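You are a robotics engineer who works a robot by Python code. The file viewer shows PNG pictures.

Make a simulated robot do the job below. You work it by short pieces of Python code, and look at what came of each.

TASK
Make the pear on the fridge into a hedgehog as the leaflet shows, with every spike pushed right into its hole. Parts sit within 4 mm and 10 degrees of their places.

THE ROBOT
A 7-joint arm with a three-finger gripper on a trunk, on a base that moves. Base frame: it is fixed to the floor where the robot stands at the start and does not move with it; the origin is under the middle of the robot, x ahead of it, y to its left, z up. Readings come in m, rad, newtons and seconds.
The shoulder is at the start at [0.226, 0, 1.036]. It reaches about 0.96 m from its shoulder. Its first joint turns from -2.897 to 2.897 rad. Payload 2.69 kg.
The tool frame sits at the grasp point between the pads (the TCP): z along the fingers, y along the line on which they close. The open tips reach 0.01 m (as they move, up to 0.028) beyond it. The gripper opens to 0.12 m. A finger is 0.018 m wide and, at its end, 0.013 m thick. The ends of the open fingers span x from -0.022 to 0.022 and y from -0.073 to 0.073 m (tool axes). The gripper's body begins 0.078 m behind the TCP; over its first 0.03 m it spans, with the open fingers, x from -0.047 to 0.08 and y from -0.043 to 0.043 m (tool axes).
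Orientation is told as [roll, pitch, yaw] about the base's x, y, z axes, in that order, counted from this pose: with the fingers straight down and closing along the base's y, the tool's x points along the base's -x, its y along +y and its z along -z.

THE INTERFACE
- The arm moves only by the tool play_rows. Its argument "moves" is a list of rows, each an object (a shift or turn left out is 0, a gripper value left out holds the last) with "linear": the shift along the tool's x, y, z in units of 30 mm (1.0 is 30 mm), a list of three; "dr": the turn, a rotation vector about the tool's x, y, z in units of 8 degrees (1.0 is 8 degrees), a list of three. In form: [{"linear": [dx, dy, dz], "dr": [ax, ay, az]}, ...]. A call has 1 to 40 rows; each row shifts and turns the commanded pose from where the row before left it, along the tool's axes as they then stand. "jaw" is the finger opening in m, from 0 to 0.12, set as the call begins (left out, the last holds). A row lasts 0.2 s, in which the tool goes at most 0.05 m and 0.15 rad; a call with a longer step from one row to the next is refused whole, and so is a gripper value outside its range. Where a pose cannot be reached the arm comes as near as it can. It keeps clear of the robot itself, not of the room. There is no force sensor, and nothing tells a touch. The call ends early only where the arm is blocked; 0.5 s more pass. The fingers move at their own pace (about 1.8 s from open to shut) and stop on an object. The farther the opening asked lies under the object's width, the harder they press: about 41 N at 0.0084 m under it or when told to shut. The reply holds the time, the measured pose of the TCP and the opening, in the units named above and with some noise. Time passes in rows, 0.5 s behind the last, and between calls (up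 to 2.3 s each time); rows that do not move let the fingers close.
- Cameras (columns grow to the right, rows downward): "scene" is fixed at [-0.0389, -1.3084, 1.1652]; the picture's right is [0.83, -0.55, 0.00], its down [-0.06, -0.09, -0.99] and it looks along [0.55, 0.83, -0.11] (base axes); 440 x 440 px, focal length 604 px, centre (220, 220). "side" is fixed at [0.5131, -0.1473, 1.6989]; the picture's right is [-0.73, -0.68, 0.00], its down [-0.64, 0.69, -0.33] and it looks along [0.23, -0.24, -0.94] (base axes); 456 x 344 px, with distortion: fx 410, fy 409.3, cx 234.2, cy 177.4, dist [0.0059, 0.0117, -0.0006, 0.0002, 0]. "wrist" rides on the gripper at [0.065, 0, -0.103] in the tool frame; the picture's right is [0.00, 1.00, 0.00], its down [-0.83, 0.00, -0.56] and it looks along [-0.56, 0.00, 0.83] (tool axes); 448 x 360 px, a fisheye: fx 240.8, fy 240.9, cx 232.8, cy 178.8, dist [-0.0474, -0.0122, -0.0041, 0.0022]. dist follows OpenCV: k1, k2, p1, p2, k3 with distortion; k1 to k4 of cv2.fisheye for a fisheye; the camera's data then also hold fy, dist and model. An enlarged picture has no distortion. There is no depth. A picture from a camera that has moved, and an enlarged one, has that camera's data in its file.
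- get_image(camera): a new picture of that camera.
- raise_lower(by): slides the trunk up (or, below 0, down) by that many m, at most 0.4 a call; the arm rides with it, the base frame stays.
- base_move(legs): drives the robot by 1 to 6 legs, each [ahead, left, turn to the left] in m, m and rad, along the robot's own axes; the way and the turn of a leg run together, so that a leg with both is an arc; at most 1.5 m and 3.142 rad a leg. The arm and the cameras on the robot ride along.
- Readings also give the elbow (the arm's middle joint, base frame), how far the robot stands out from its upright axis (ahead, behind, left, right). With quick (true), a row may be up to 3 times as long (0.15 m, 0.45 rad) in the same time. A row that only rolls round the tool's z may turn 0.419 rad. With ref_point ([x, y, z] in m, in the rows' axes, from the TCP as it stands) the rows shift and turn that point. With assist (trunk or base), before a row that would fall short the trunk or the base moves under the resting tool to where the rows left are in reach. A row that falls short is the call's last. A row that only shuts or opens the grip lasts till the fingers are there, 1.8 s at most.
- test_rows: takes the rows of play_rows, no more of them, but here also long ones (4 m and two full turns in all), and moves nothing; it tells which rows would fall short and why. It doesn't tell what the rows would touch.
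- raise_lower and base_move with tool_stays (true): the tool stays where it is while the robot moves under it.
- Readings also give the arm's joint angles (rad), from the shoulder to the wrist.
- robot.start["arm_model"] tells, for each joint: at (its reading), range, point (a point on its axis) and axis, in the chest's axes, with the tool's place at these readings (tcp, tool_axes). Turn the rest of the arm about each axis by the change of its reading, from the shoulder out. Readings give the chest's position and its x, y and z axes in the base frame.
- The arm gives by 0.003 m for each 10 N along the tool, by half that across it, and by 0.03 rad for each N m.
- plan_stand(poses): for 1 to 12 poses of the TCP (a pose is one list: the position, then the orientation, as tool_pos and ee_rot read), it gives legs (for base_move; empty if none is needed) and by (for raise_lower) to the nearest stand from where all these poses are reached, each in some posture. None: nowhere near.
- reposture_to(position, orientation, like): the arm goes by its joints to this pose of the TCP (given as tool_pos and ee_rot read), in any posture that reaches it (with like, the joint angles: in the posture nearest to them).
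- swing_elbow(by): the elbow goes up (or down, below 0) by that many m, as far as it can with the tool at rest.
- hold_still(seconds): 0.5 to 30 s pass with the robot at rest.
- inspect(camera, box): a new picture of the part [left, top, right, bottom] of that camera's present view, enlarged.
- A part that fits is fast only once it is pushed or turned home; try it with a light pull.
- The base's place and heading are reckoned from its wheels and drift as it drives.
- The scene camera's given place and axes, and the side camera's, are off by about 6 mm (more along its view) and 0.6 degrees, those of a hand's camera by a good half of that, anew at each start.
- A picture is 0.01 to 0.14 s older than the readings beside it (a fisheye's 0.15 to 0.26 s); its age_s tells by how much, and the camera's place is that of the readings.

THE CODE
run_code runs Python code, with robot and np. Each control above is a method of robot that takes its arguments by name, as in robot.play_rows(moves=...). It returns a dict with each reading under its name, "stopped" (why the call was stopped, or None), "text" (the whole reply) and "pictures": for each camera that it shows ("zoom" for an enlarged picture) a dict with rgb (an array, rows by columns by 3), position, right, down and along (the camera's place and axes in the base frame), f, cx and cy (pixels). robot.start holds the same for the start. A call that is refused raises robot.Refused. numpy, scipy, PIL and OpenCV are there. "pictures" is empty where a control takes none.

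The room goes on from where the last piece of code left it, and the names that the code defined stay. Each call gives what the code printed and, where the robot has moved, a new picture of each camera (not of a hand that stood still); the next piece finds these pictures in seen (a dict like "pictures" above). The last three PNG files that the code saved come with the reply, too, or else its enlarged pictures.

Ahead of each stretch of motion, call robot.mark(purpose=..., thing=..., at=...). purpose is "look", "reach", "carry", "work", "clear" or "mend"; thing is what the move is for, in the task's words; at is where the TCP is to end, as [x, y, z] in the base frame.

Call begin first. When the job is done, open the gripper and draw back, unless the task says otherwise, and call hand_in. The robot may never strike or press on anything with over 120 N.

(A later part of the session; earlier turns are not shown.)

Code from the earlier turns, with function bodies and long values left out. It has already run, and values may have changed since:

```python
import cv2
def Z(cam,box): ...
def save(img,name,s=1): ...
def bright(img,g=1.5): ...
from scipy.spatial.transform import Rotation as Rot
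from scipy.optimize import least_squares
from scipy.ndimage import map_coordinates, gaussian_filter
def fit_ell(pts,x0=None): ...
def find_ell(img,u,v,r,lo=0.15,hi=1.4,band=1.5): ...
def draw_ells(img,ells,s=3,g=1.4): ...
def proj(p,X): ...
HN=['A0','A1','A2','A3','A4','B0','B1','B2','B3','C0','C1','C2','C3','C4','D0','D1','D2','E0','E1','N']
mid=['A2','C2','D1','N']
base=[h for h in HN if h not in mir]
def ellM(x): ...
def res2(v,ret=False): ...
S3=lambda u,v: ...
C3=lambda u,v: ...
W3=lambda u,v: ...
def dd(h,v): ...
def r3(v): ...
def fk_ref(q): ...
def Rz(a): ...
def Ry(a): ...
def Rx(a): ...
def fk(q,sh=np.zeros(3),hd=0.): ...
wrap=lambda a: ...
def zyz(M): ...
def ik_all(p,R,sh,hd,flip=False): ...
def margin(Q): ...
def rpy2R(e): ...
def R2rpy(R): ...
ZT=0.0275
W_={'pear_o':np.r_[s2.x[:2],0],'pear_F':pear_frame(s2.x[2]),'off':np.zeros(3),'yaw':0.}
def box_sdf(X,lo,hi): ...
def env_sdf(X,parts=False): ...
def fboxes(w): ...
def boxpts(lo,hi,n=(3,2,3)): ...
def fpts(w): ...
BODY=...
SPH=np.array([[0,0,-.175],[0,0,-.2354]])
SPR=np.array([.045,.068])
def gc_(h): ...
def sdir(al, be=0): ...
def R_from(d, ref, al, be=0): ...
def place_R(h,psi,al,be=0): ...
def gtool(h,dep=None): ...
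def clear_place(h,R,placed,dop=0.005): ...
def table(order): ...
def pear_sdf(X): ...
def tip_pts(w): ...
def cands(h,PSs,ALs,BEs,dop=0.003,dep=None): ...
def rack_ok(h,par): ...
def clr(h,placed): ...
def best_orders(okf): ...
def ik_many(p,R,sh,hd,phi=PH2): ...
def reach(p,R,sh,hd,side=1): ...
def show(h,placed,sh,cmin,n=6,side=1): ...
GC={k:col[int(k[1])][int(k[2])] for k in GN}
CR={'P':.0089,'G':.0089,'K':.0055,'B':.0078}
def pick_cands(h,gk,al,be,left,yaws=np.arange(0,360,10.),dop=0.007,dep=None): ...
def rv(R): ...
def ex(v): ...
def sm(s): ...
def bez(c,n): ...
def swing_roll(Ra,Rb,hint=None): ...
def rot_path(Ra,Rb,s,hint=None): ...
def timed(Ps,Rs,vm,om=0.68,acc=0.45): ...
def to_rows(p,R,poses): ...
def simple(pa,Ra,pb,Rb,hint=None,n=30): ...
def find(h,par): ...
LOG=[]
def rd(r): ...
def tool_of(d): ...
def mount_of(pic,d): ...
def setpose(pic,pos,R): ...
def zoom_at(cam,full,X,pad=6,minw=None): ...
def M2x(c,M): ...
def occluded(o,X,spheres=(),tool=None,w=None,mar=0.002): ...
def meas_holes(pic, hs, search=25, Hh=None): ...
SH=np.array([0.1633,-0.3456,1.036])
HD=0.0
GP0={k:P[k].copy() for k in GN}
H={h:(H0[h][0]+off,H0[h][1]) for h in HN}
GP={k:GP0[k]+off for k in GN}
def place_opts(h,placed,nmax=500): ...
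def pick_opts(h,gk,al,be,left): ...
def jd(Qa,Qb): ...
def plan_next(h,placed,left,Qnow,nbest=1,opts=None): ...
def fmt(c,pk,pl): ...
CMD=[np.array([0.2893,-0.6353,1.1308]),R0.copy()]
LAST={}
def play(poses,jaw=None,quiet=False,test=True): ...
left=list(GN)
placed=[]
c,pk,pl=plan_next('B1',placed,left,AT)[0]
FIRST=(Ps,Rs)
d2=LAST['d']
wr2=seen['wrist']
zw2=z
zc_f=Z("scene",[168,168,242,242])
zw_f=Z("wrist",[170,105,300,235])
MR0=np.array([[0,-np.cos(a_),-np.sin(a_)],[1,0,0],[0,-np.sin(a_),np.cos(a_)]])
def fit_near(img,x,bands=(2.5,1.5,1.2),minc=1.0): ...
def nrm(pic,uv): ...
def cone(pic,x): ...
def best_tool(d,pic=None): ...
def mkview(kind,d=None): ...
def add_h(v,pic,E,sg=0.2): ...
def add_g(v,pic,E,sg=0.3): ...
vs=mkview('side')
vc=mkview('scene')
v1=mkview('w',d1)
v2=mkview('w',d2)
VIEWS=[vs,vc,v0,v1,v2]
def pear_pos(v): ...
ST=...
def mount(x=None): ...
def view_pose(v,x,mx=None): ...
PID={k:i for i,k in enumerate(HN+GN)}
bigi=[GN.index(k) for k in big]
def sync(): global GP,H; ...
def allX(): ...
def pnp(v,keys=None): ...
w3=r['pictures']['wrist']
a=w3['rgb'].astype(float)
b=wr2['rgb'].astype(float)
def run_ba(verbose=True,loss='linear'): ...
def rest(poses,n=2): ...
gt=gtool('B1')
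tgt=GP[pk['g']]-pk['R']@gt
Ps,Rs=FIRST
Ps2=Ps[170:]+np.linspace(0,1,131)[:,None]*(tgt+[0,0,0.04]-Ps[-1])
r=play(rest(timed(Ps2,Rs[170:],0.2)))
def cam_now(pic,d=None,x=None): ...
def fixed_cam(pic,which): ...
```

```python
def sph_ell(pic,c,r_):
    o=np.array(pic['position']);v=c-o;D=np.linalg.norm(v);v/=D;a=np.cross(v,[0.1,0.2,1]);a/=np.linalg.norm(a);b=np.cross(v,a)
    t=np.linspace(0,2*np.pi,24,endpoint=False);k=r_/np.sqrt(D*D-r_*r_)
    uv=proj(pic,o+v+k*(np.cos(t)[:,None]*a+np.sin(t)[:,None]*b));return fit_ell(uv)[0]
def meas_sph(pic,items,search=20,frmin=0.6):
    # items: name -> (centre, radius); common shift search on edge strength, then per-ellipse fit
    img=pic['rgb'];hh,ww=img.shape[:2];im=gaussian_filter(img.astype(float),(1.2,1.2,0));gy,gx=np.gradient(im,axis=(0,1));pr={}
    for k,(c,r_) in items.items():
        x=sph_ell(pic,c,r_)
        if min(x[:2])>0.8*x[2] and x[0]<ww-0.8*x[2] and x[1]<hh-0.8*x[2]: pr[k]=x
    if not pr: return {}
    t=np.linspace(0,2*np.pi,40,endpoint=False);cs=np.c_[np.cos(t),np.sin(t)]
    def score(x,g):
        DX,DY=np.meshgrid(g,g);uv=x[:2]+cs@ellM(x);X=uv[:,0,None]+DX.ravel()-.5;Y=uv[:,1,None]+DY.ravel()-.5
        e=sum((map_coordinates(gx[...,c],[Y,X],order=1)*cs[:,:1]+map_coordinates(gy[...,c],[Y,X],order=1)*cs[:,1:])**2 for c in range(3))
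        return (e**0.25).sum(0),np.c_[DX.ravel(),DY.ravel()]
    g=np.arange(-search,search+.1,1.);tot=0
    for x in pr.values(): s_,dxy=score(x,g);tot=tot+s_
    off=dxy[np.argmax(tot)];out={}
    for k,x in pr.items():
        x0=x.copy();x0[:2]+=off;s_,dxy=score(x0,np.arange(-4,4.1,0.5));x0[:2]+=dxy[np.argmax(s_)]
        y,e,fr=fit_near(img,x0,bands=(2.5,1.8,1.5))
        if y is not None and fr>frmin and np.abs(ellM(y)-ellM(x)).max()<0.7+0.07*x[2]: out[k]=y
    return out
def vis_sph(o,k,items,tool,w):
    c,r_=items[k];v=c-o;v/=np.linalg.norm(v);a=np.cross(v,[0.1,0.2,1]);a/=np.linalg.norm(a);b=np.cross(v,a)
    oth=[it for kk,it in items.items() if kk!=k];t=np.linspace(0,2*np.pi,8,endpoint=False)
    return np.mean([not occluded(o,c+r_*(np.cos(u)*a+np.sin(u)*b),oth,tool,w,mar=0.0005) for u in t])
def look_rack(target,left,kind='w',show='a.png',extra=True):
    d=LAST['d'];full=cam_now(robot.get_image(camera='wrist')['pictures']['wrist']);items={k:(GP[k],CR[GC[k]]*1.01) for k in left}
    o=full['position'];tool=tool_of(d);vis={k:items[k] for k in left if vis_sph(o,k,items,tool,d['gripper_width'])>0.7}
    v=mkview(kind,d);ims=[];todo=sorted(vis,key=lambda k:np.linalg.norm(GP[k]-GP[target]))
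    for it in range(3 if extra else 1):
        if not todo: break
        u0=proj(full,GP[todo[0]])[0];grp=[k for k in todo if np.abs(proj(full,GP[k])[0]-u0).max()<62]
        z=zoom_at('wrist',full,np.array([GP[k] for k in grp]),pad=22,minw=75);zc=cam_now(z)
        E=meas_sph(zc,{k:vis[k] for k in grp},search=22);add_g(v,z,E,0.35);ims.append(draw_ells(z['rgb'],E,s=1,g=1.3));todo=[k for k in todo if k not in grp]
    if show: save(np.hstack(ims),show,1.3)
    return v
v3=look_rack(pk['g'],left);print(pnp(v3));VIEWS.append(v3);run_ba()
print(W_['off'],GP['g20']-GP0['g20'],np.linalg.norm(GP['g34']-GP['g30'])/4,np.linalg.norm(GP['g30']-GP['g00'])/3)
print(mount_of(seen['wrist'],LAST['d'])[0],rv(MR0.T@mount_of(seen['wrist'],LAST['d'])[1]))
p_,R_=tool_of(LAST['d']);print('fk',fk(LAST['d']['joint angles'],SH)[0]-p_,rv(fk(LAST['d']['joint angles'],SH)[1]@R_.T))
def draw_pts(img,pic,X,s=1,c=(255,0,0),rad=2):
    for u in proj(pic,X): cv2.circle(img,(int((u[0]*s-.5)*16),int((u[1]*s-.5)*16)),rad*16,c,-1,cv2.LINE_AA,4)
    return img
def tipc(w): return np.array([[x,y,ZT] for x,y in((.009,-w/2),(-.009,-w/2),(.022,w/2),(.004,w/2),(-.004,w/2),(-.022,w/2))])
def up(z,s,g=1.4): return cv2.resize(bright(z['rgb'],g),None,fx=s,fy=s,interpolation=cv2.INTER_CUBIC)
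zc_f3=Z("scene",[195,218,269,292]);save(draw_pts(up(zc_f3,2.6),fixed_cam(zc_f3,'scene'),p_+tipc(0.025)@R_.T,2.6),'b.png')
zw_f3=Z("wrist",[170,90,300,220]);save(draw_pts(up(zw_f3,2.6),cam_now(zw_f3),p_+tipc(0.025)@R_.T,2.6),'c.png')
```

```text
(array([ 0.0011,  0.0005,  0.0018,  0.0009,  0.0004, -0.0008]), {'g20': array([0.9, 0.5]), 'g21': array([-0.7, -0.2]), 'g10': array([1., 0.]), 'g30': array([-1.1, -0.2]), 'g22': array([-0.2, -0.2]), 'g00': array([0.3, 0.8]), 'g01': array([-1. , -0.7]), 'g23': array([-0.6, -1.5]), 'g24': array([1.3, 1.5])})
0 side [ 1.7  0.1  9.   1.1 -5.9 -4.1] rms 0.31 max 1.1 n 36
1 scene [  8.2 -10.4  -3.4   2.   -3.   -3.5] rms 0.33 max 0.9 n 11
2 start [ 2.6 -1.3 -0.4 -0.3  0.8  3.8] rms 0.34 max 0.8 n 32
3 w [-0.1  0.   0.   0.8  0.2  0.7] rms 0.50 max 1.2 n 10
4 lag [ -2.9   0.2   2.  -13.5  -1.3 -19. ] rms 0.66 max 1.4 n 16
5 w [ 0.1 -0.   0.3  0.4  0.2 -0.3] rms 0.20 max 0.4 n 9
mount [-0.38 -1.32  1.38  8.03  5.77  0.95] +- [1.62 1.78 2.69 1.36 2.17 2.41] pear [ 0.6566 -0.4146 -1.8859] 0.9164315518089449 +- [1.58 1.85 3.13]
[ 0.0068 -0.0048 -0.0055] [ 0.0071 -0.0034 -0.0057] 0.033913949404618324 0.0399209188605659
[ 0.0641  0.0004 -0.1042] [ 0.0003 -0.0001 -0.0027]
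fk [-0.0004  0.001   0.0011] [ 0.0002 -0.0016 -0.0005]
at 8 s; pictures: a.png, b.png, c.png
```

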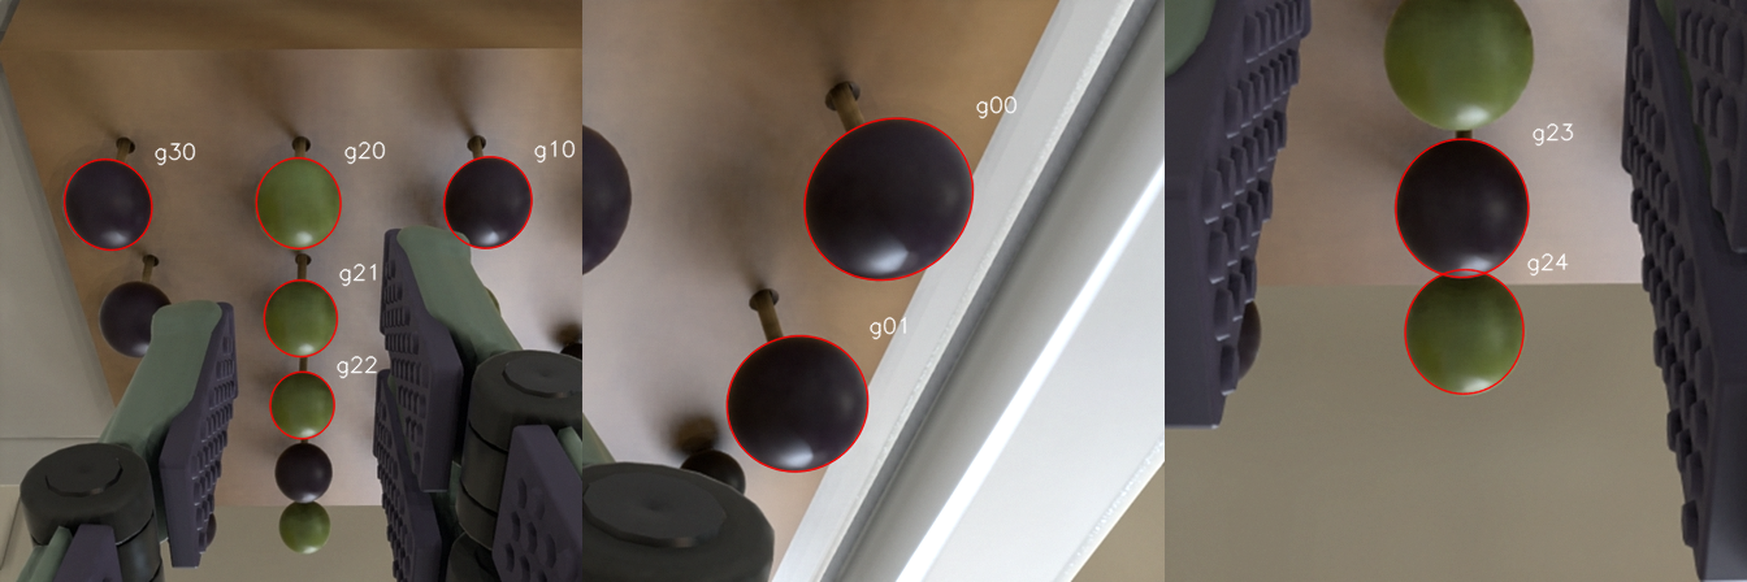

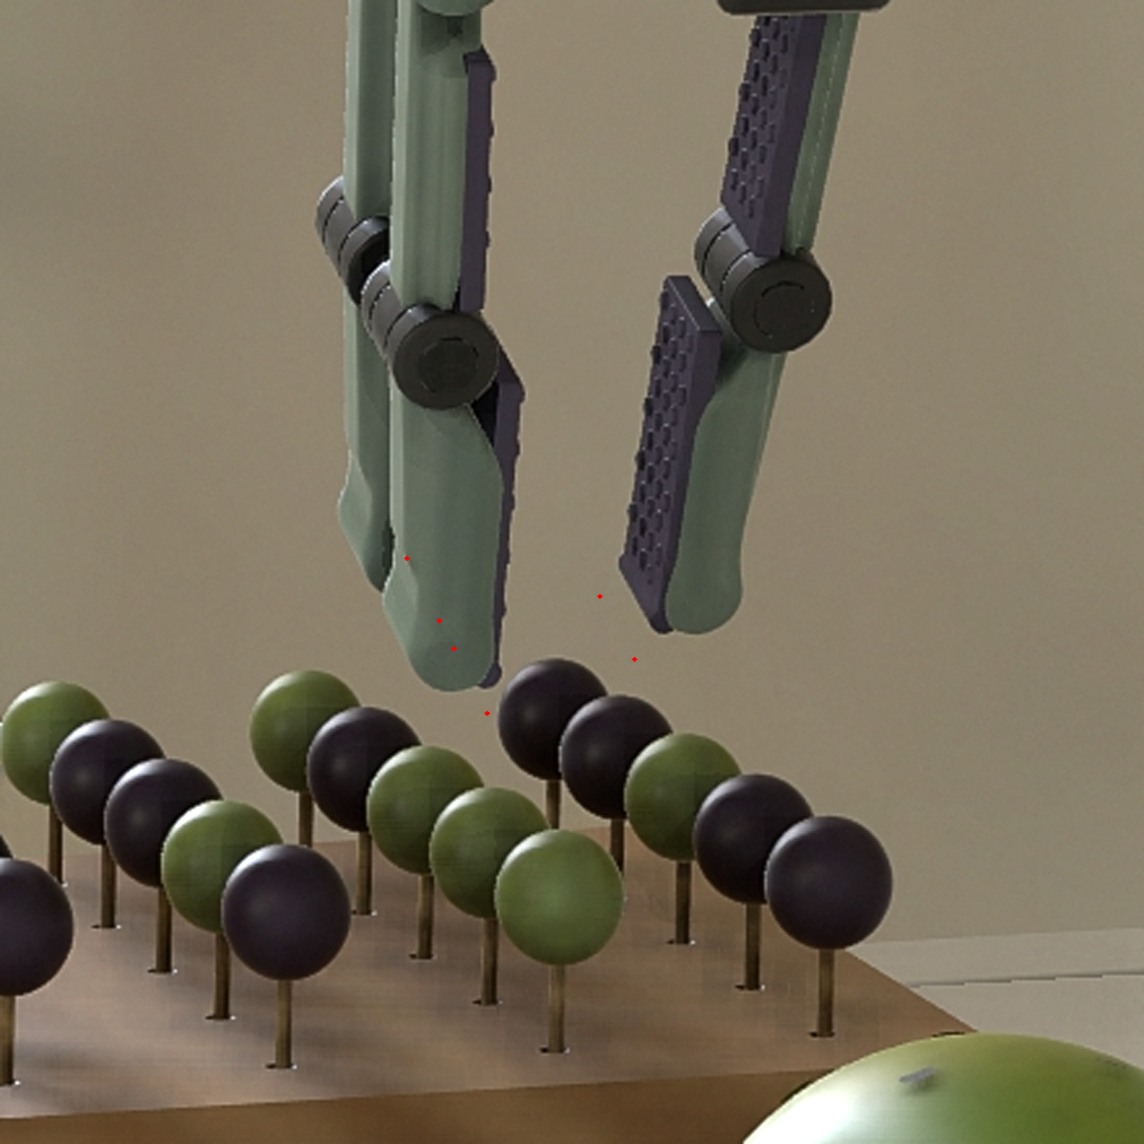

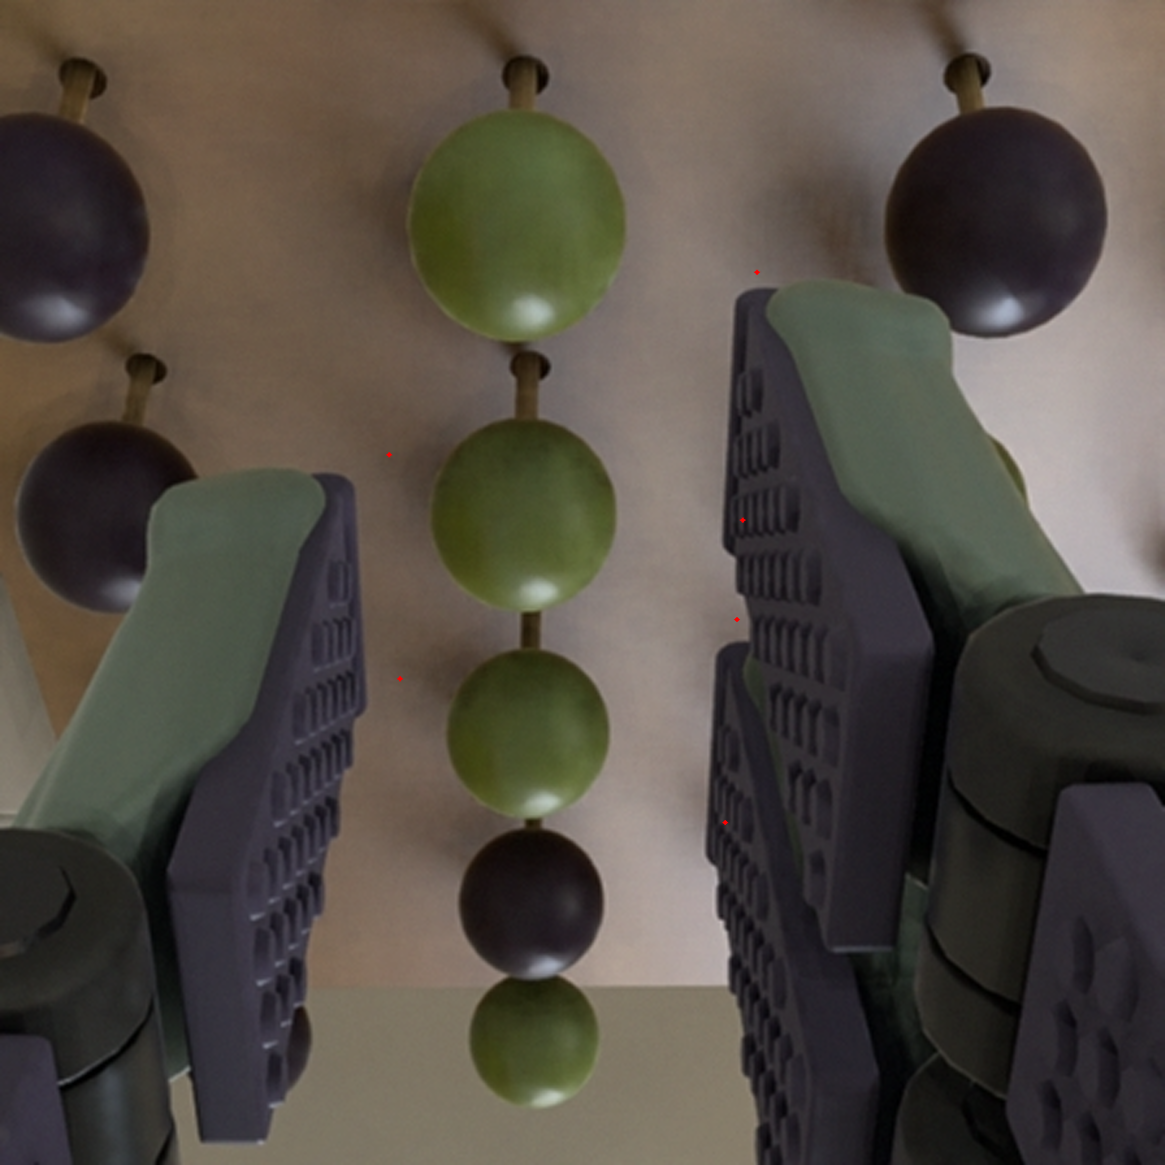

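```python
def tp(x,y): return np.array([x,y,(ZT*1000-1.3)])/1000
FW=[(tp(7.8,-13.7),(338,492)),(tp(-7.8,-13.7),(350,700)),(tp(20.8,13.7),(753,306)),(tp(5.2,13.7),(741,538)),(tp(-5.2,13.7),(732,659)),(tp(-20.8,13.7),(720,851))]
FW=[(X,nrm(zw_f3,np.array(u)/2.6),2.0/zw_f3['f']) for X,u in FW]
FS=[(5,X,nrm(zc_f3,np.array(u)/2.6),1.2/zc_f3['f']) for X,u in [(tp(20.8,13.7),(491,677)),(tp(7.8,-13.7),(660,623)),(tp(-7.8,-13.7),(628,566))]]
FS2=[(tool_of(d2)[0]+tool_of(d2)[1]@X,nrm(zc_f,np.array(u)/2.8),4/zc_f['f']) for X,u in [(tp(20.8,13.7),(423,1078)),(tp(5.2,13.7),(478,1030)),(tp(-5.2,13.7),(505,1008)),(tp(-20.8,13.7),(552,962)),(tp(7.8,-13.7),(720,1080))]]
SG={'side':[.01,.01,.01,.008,.008,.01],'scene':[.01,.01,.01,.008,.008,.01],'start':[.01,.01,.0005,.0015,.0015,.008],'w':[.0006]*3+[.0012]*3,'lag':[.004]*3+[.015]*3}
def run_ba(verbose=True,its=4):
    nP=len(ST['pear']);x0=np.r_[ST['pear'],ST['gp'].ravel(),ST['mount'],np.concatenate([v.get('x',np.zeros(6)) for v in VIEWS])];o1=nP+60;o2=o1+6
    OB=[(np.array([PID[o[0]] for o in v['obs']]),np.array([o[1] for o in v['obs']]),np.array([o[2] for o in v['obs']])) for v in VIEWS]
    def allp(x): return np.vstack([pear_pos(x[:nP]),x[nP:o1].reshape(-1,3)])
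    def vres(i,x,X):
        v=VIEWS[i];xv=x[o2+6*i:o2+6*i+6]
        p,R=view_pose(v,xv,x[o1:o2]);Y=(X[OB[i][0]]-p)@R;e=((Y[:,:2]/Y[:,2:]-OB[i][1])/OB[i][2][:,None]).ravel()
        return np.r_[e,xv/SG[v['kind']]]
    def extra(x):
        out=[];mp,mR=mount(x[o1:o2]);pc,Rc=view_pose(VIEWS[1],x[o2+6:o2+12])
        for X,u,s_ in FW: Y=(X-mp)@mR;out+=list((Y[:2]/Y[2]-u)/s_)
        for i,X,u,s_ in FS:
            xv=x[o2+6*i:o2+6*i+6];Y=(VIEWS[i]['p']+xv[:3]+ex(xv[3:])@VIEWS[i]['R']@X-pc)@Rc;out+=list((Y[:2]/Y[2]-u)/s_)
        for X,u,s_ in FS2: Y=(X-pc)@Rc;out+=list((Y[:2]/Y[2]-u)/s_)
        G=x[nP:o1].reshape(-1,3);z_=G[bigi,2];l=x[3:nP].reshape(-1,3)
        return np.r_[out,(z_-z_.mean())/0.0002,x[o1:o1+3]/0.004,x[o1+3:o2]/0.006,l[base.index('C2'),0]*1e4,[l[base.index(h),1]*1e3 for h in mid]]
    def f(x):
        X=allp(x);return np.concatenate([vres(i,x,X) for i in range(len(VIEWS))]+[extra(x)])
    x=x0.copy();ns=[2*len(o[0])+6 for o in OB];st_=np.r_[0,np.cumsum(ns)]
    for it in range(its):
        e=f(x);J=np.zeros((len(e),len(x)));X=allp(x)
        for j in range(o2): y=x.copy();y[j]+=1e-6;J[:,j]=(f(y)-e)/1e-6
        for i in range(len(VIEWS)):
            for j in range(6):
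                y=x.copy();y[o2+6*i+j]+=1e-6;J[st_[i]:st_[i+1],o2+6*i+j]=(vres(i,y,X)-e[st_[i]:st_[i+1]])/1e-6
                if i<=5: J[st_[-1]:,o2+6*i+j]=(extra(y)-e[st_[-1]:])/1e-6
        wt=np.ones(len(e)) if it<1 else 1/np.sqrt(np.maximum(1,np.abs(e)/2))
        A=(J*wt[:,None]).T@(J*wt[:,None]);x=x-np.linalg.solve(A,(J*wt[:,None]).T@(e*wt))
    ST['pear']=x[:nP];ST['gp']=x[nP:o1].reshape(-1,3);ST['mount']=x[o1:o2];sg=np.sqrt(np.diag(np.linalg.inv(A)));X=allp(x)
    for i,v in enumerate(VIEWS):
        v['x']=x[o2+6*i:o2+6*i+6];e=vres(i,x,X)[:-6]
        if verbose is True or (verbose and i>=len(VIEWS)-verbose): print(i,v['kind'],np.round(v['x']*1000,1),'rms %.2f max %.1f n %d'%(np.sqrt(np.mean(e**2)),np.abs(e).max(),len(e)//2))
    if verbose is True: print('extra',np.round(extra(x)[:28],1))
    print('mount',np.round(ST['mount']*1000,2),'+-',np.round(sg[o1:o2]*1000,2),'pear',ST['pear'][:3],ST['pear'][3+3*base.index('C2')+2],'+-',np.round(sg[:3]*1000,2))
    sync()
run_ba(its=6);print(W_['off'],GP['g20'],np.linalg.norm(GP['g34']-GP['g30'])/4,np.linalg.norm(GP['g30']-GP['g00'])/3)
print([(k,round(np.sin(th)*np.linalg.norm(GP[k]-view_pose(v3,v3['x'])[0])*1000,2)) for k,th in v3['rad']])
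for d in LOG:
    if 'cmd' in d: p_,R_=tool_of(d);print(np.round((p_-d['cmd'][0])*1000,1),np.round((fk(d['joint angles'],SH)[0]-d['cmd'][0])*1000,1))
```

```text
0 side [ 0.7  1.2  3.9  1.4 -5.8 -1.6] rms 0.31 max 1.0 n 36
1 scene [11.5 -7.9 -7.8  2.4 -3.  -0.9] rms 0.34 max 1.0 n 11
2 start [ 2.  -2.1 -0.4 -0.3  0.8  4.1] rms 0.34 max 0.8 n 32
3 w [-0.   0.1  0.1  0.4  0.   0.4] rms 0.52 max 1.2 n 10
4 lag [ -2.5  -0.3   1.9 -13.2  -1.  -18.6] rms 0.66 max 1.5 n 16
5 w [ 0.2 -0.1  0.3  0.4  0.1 -0.3] rms 0.21 max 0.5 n 9
extra [ 0.1  0.9  0.2 -0.9  0.1  1.  -0.1 -1.1  0.1  1.1  0.3 -1.3  0.9 -0.4 -0.5 -0.4  0.1  0.4  0.8 -0.1 -0.   0.4  0.2 -0.1 -0.1  0.4 -0.2 -0.3]
mount [-0.85  0.42  5.46  8.08  7.16 -0.68] +- [0.29 0.24 0.45 1.27 1.44 1.63] pear [ 0.6559 -0.4124 -1.8834] 0.9130300583002935 +- [0.51 0.58 1.92]
[ 0.0061 -0.0026 -0.0089] [ 0.7089 -0.2516  0.8979] 0.033836717406698955 0.039822106802963074
[('g20', np.float64(8.99)), ('g21', np.float64(9.08)), ('g10', np.float64(9.12)), ('g30', np.float64(9.0)), ('g22', np.float64(9.14)), ('g00', np.float64(9.17)), ('g01', np.float64(9.19)), ('g23', np.float64(9.24)), ('g24', np.float64(9.16))]
[-0.   0.2 -0.1] [0.3 1.3 0.7]
[-2.   0.8 -1.3] [-2.4  1.8 -0.1]
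at 8 s; pictures: none, as the robot has not moved
```

```python
GR={'A':.009,'B':.009,'C':.009,'D':.009,'E':.0056,'N':.0079};CR={'P':.009,'G':.009,'K':.0056,'B':.0079}
def actual(v): return v['p']+v['x'][:3],ex(v['x'][3:])@v['R']
def line(pa,Ra,pb,Rb,n=60):
    s=np.linspace(0,1,n);return pa+(pb-pa)*s[:,None],Ra@Rot.from_rotvec(s[:,None]*rv(Ra.T@Rb)).as_matrix()
pa,Ra=actual(v3);gt=gtool('B1',0.0045)
dlt=GP['g20']-(pa+Ra@gt);print(dlt)
Pd=bez([CMD[0],CMD[0]+[dlt[0],dlt[1],dlt[2]*0.3],CMD[0]+[dlt[0],dlt[1],dlt[2]*0.6],CMD[0]+dlt],80)
r=play(rest(timed(Pd,np.tile(CMD[1],(80,1,1)),0.07,acc=0.3)))
v4=look_rack('g20',left);x_,e_=pnp(v4);print(x_,e_);v4['x']=x_;pa,Ra=actual(v4);print('grape in tool',(GP['g20']-pa)@Ra*1000)
z=Z("scene",[195,228,269,302]);save(up(z,2.4),'b.png')
```

```text
[ 0.0027  0.0013 -0.0458]
t 9.5 rows 7 stop None err(mm) [-1.  -2.6 -0.3] rot(mrad) [ 2.1  0.3 -2.5] w 25.1 q [-0.88  1.82  1.52  1.69  1.63  1.75  1.11] chest [ 0.0634 -0.3459  1.0363]
[ 0.0008  0.0018  0.0007  0.0037 -0.0001 -0.0022] {'g20': array([0.4, 0.3]), 'g21': array([-0.5,  0.1]), 'g22': array([ 0. , -0.4]), 'g00': array([-0.2, -0.5]), 'g01': array([0.2, 0.6])}
grape in tool [-0.2603  2.6164 24.5585]
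at 10 s; pictures: scene, wrist, side, a.png, b.png
```

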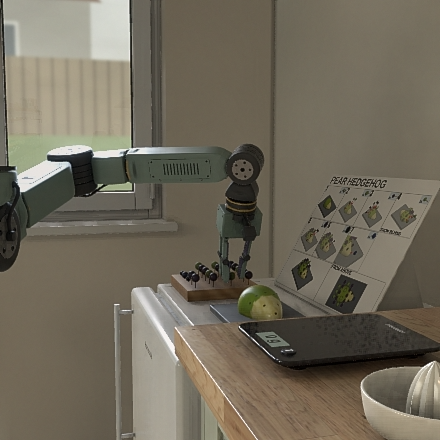

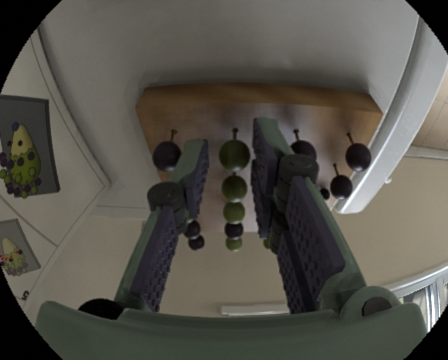

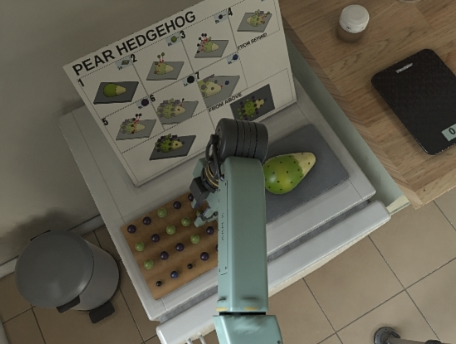

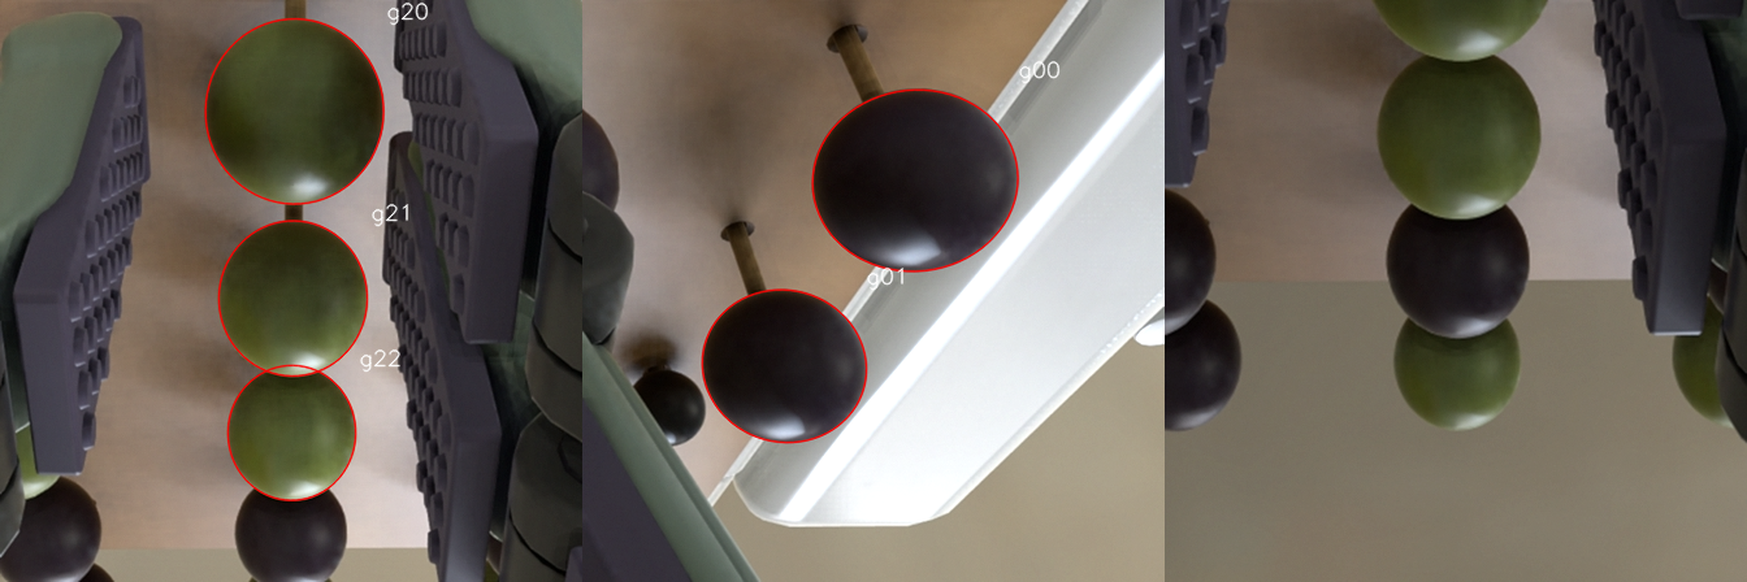

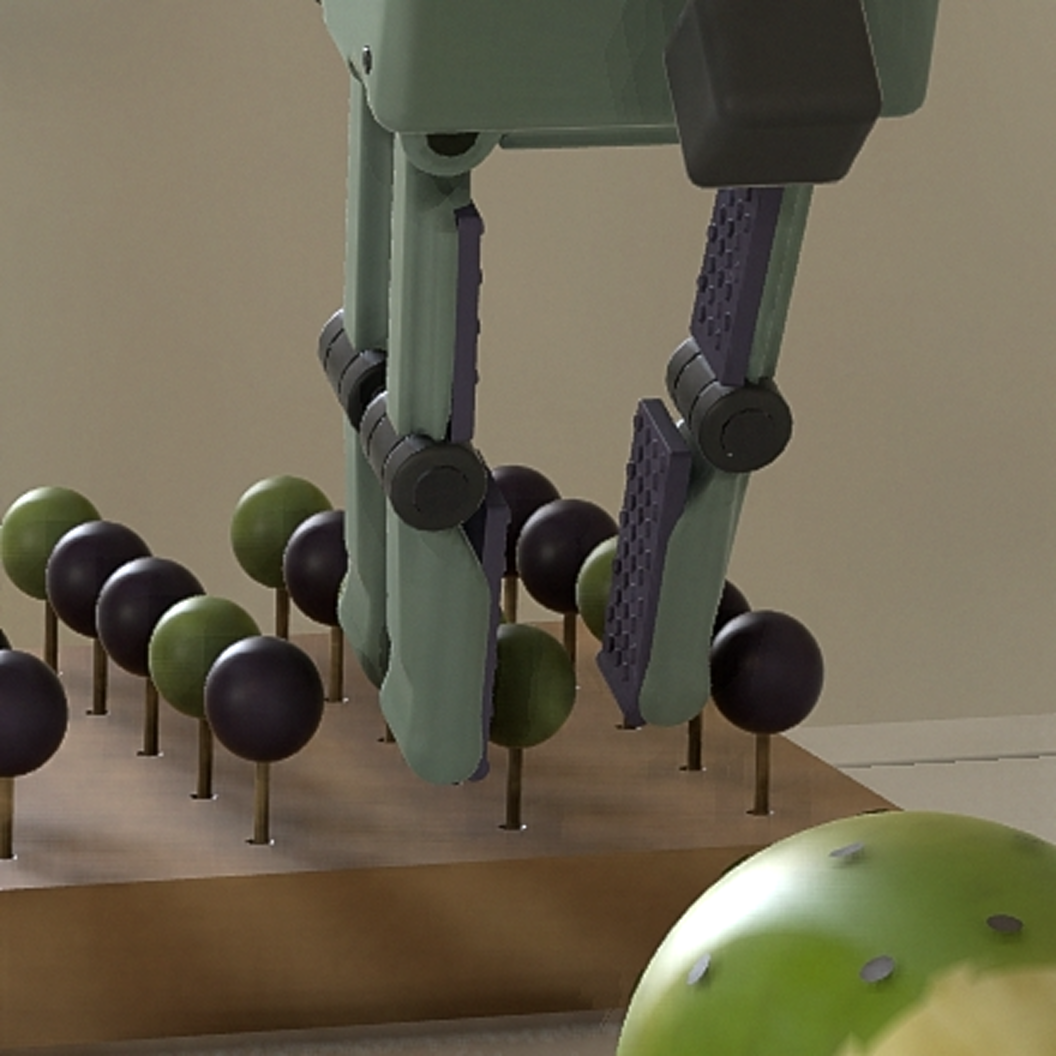

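```python
VIEWS.append(v4);run_ba(verbose=2);pa,Ra=actual(v4);print('grape in tool',(GP['g20']-pa)@Ra*1000,'act-cmd',(pa-CMD[0])*1000,rv(Ra@CMD[1].T)*1000)
dlt=GP['g20']-(pa+Ra@gt);print(dlt)
r=play(rest([(CMD[0]+dlt,CMD[1])],2))
v5=look_rack('g20',left,show=None);x_,e_=pnp(v5);v5['x']=x_;pa,Ra=actual(v5);print('grape in tool',(GP['g20']-pa)@Ra*1000,'act-cmd',(pa-CMD[0])*1000,rv(Ra@CMD[1].T)*1000)
g_=(GP['g20']-pa)@Ra
if abs(g_[1]-gt[1])<0.0015 and g_[2]<0.0243:
    r=play([(CMD[0],CMD[1])]*3,jaw=0.012)
    z=Z("scene",[195,228,269,302]);save(up(z,2.4),'b.png')
    z=Z("wrist",[190,105,270,185]);save(up(z,2.4),'c.png')
```

```text
5 w [-0.2 -1.   0.1 -0.2  0.   0.4] rms 0.30 max 0.6 n 9
6 w [ 0.5  1.   0.7  0.9  0.3 -0.9] rms 0.28 max 0.7 n 5
mount [-0.91  0.55  5.55  8.14  6.14 -0.21] +- [0.28 0.23 0.44 1.2  1.35 1.5 ] pear [ 0.6555 -0.4131 -1.8839] 0.9129971994225393 +- [0.43 0.49 1.76]
grape in tool [-0.3006  2.6131 24.6774] act-cmd [-0.4666 -1.6578  0.3571] [ 3.0653  0.5393 -3.3351]
[-0.0018  0.0015 -0.0015]
t 10.2 rows 3 stop None err(mm) [-1.4 -1.   1.2] rot(mrad) [ 3.3  3.9 -1.1] w 25.1 q [-0.89  1.82  1.52  1.7   1.63  1.75  1.11] chest [ 0.0635 -0.346   1.0363]
grape in tool [ 0.7962  0.7627 21.9463] act-cmd [ 0.1922 -0.6964 -0.3564] [ 3.0619  1.8168 -2.5255]
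t 11.4 rows 3 stop None err(mm) [-1.5 -0.9  1.2] rot(mrad) [ 3.3  3.9 -1.1] w 16.8 q [-0.89  1.82  1.52  1.7   1.63  1.75  1.11] chest [ 0.0634 -0.3459  1.0363]
at 11 s; pictures: scene, wrist, side, b.png, c.png
```

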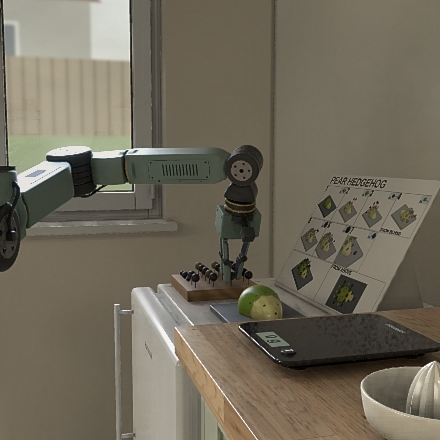

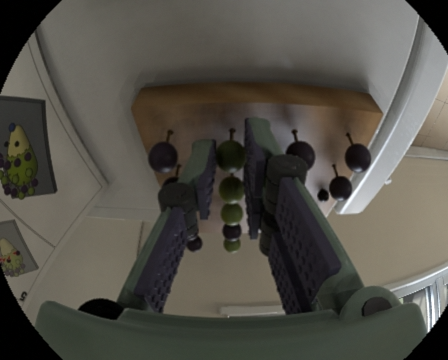

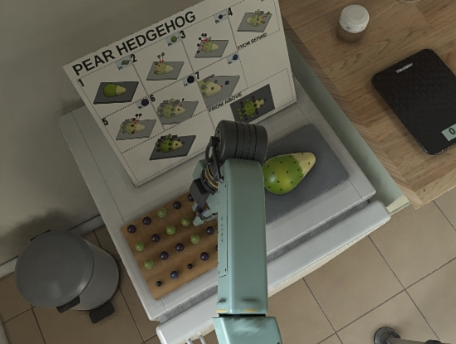

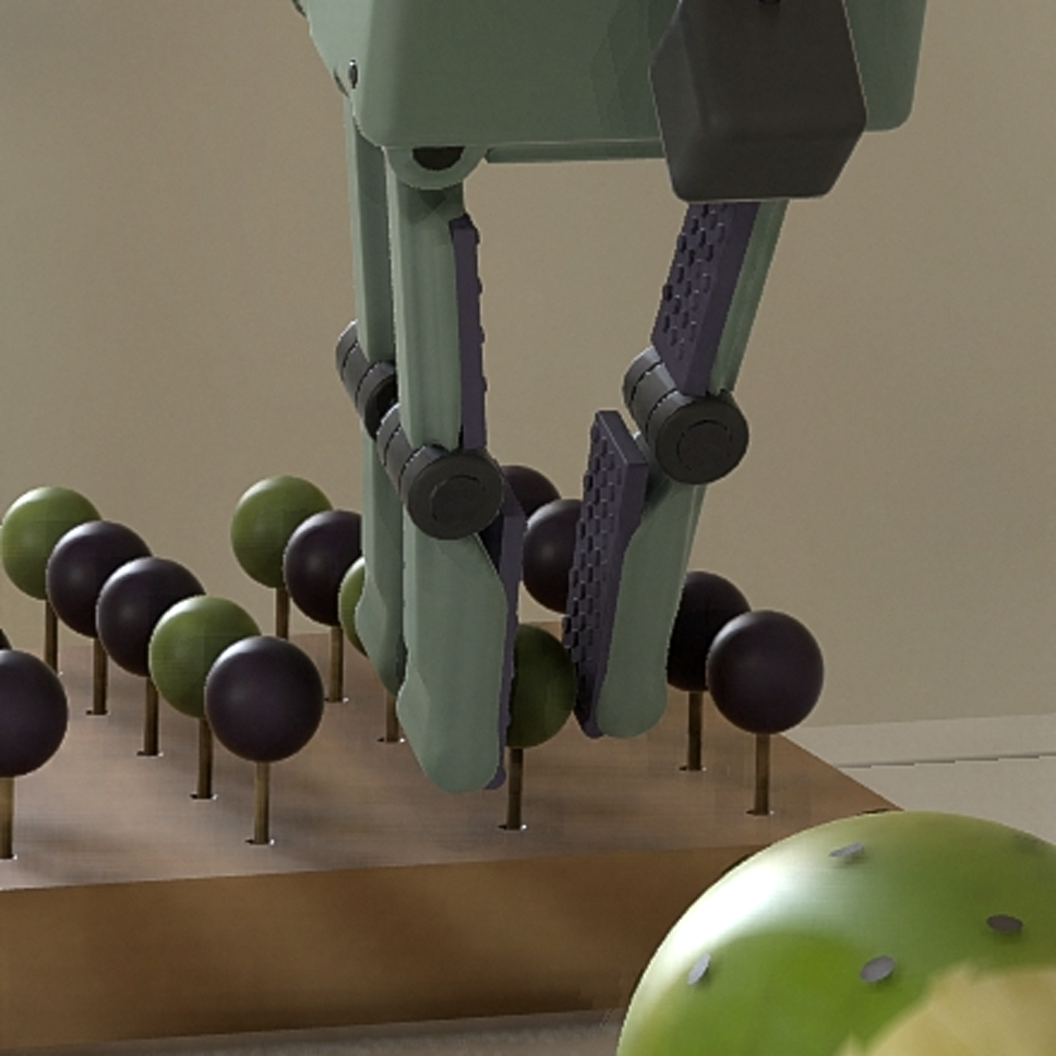

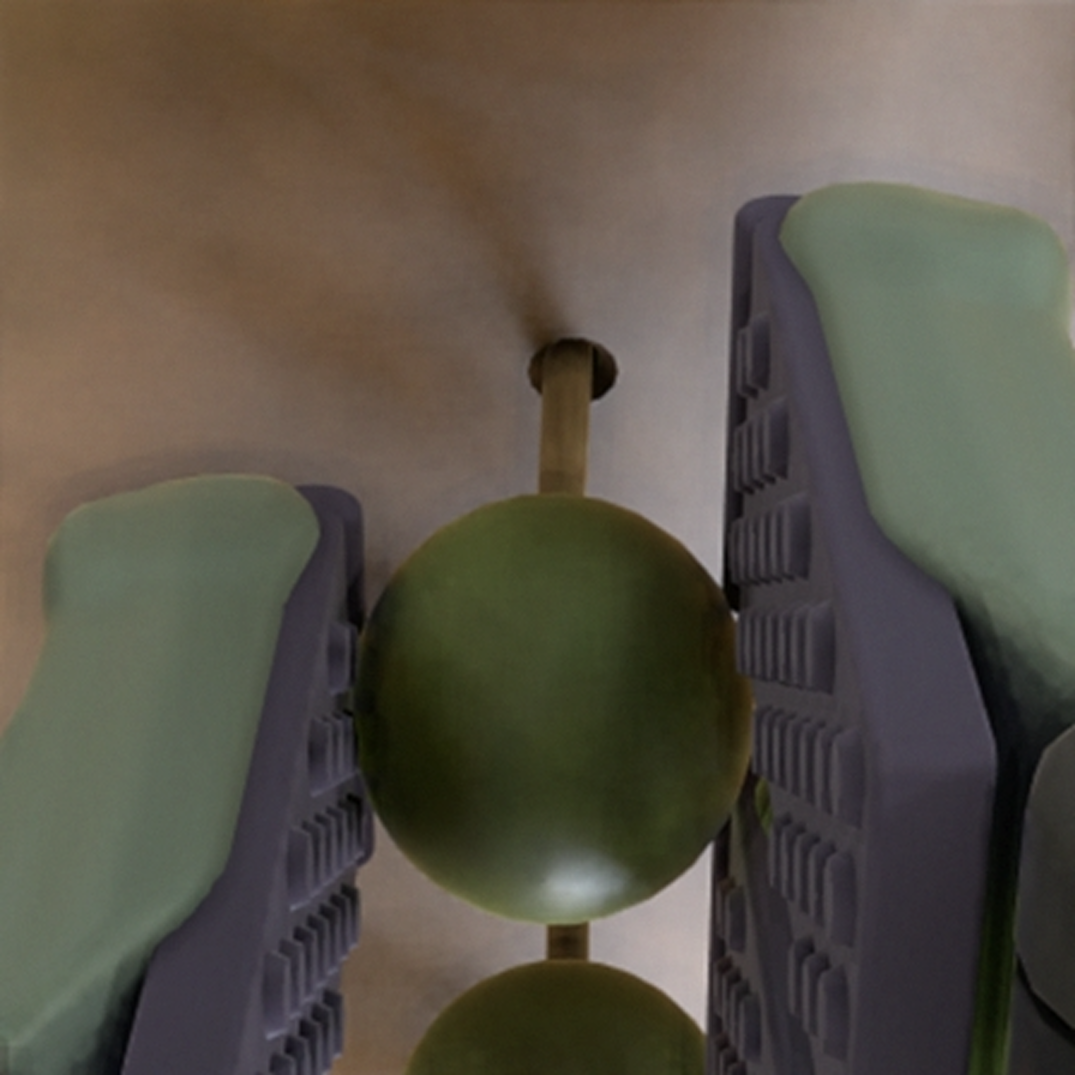

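```python
left.remove('g20');PG={}   # PG: measured centres of placed grapes
def obstacles(skip=()):
    o=[(GP[k],CR[GC[k]]+0.0004) for k in left if k not in skip]+[(PG.get(h,gc_(h)),GR[h[0]]+0.0004) for h in placed if h not in skip];return o
def check_path(Ps,Rs,w,held=None,skip=(),i0=0,i1=None,step=3):
    ob=obstacles(skip);Cn=np.array([o[0] for o in ob]);rr=np.array([o[1] for o in ob]);ix=np.arange(i0,i1 or len(Ps),step);ix=np.unique(np.r_[ix,(i1 or len(Ps))-1]);p=Ps[ix];R=Rs[ix];out={}
    w=np.broadcast_to(w,(len(Ps),))[ix]
    if len(ob):
        Y=np.einsum('nkj,nji->nki',Cn[None]-p[:,None],R)
        out['fing-grape']=np.array([min((box_sdf(Y[i],lo,hi)-rr).min() for lo,hi in fboxes(w[i])+[(np.array([-.047,-.043,-.155]),np.array([.04,.043,-.078])),(np.array([.05,-.02,-.135]),np.array([.098,.02,-.085]))]) for i in range(len(ix))])
    Fp=np.array([p[i]+tip_pts(w[i])@R[i].T for i in range(len(ix))]);out['fing-env']=np.minimum(pear_sdf(Fp),env_sdf(Fp)).min(1)
    Bp=p[:,None]+np.einsum('nij,kj->nki',R,BODY);Sp=p[:,None]+np.einsum('nij,kj->nki',R,SPH)
    out['body']=np.minimum(np.minimum(env_sdf(Bp),pear_sdf(Bp)).min(1),(env_sdf(Sp)-SPR).min(1))
    if held is not None:
        g,s_,Ls,r_=held;T_=g+np.linspace(0,Ls,6)[:,None]*s_;rad=np.r_[r_,np.full(5,0.0012)];Tp=p[:,None]+np.einsum('nij,kj->nki',R,T_)
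        if len(ob): out['spike-grape']=(np.linalg.norm(Tp[:,:,None]-Cn,axis=-1)-rr-rad[:,None]).min((1,2))
        e=(np.minimum(pear_sdf(Tp),env_sdf(Tp))-rad).min(1);n_=len(e);out['spike-env(mid)']=np.where((np.arange(n_)>n_*0.2)&(np.arange(n_)<n_*0.8),e,1)
    return {k:(round(float(v.min())*1000,1),int(ix[v.argmin()])) for k,v in out.items()}
def roll_hint(Ra,Rb,pa,pb,Qa):
    best=None;a,r0=swing_roll(Ra,Rb)
    for roll in (r0,r0-2*np.pi*np.sign(r0)):
        s=np.linspace(0,1,25);Rs=rot_path(Ra,Rb,s,roll);m,Q=reach(pa+(pb-pa)*s[:,None]+np.sin(np.pi*s)[:,None]*[0,0,0.04],Rs,SH,HD)
        Qm,mm=ik_many(pa+(pb-pa)*s[:,None],Rs,SH,HD,np.radians([100.]));q7=np.unwrap(np.r_[Qa[6],Qm[:,0,6]])[1:]
        c=abs(roll)+100*max(0,np.abs(q7).max()-2.95)
        if best is None or c<best[0]: best=(c,roll)
    return best[1]
def transit(pa,Ra,da,la,pb,Rb,db,lb_,ka=0.06,kb=0.06,gt_=np.array([0,0,0.023]),r0=0.0,r1=1.0):
    # straight out along da by la, a curve, straight in along -db by lb_; the curve is that of the point between the fingertips
    ga=pa+Ra@gt_;gb=pb+Rb@gt_;A=ga+da*la;B=gb+db*lb_;up_=np.array([0,0,1.])
    G=np.vstack([np.linspace(ga,A,30)[:-1],bez([A,A+da*ka*0.6,A+da*ka*0.6+up_*ka*0.5+(B-A)*0.25,B+db*kb*0.6+up_*kb*0.5-(B-A)*0.25,B+db*kb*0.6,B],200),np.linspace(B,gb,30)[1:]])
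    s=np.r_[np.zeros(29),np.linspace(0,1,200),np.ones(29)];s=np.clip((s-r0)/(r1-r0),0,1);s=0.5*s+0.5*sm(s)
    Rs=rot_path(Ra,Rb,s,roll_hint(Ra,Rb,pa,pb,LAST['d']['joint angles']));Ps=G-Rs@gt_
    vm=np.minimum(0.2,np.minimum(0.06+3*np.linalg.norm(G-ga,axis=1),0.04+2.5*np.linalg.norm(G-gb,axis=1)))
    return Ps,Rs,vm
h='B1';al,be=np.radians(pl['par'][1:]);Rp=place_R(h,np.radians(pl['par'][0]),al,be);g_h=np.array([0,0.0005,0.023])
pp=H[h][0]+H[h][1]*0.044-Rp@g_h
Ps,Rs,vm=transit(CMD[0],CMD[1],np.array([0,0,1.]),0.03,pp,Rp,H[h][1],0.01,ka=0.05,kb=0.03)
print(check_path(Ps,Rs,0.017,held=(g_h,sdir(al,be),0.038,0.009)),Ps[:,2].max(),len(timed(Ps,Rs,vm)))
robot.mark(purpose="carry",thing="green grape spike",at=[float(a) for a in H[h][0]+H[h][1]*0.0195-Rp@g_h])
r=play(rest(timed(Ps,Rs,vm)))
z=Z("scene",[223,245,297,319]);save(up(z,2.4),'b.png');zc5=z
z=Z("wrist",[190,95,270,175]);save(up(z,2.4),'c.png');zw5=z
```

```text
{'fing-grape': (3.6, 0), 'fing-env': (9.5, 0), 'body': (67.9, 0), 'spike-grape': (13.6, 0), 'spike-env(mid)': (22.9, 207)} 1.0039372254938845 11
t 14.2 rows 13 stop None err(mm) [-0.6 -0.7 -0.7] rot(mrad) [-1.1  0.2  0.2] w 16.8 q [-0.84  1.93  1.31  2.24  1.69  1.64  0.9 ] chest [ 0.0634 -0.346   1.036 ]
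at 14 s; pictures: scene, wrist, side, b.png, c.png
```

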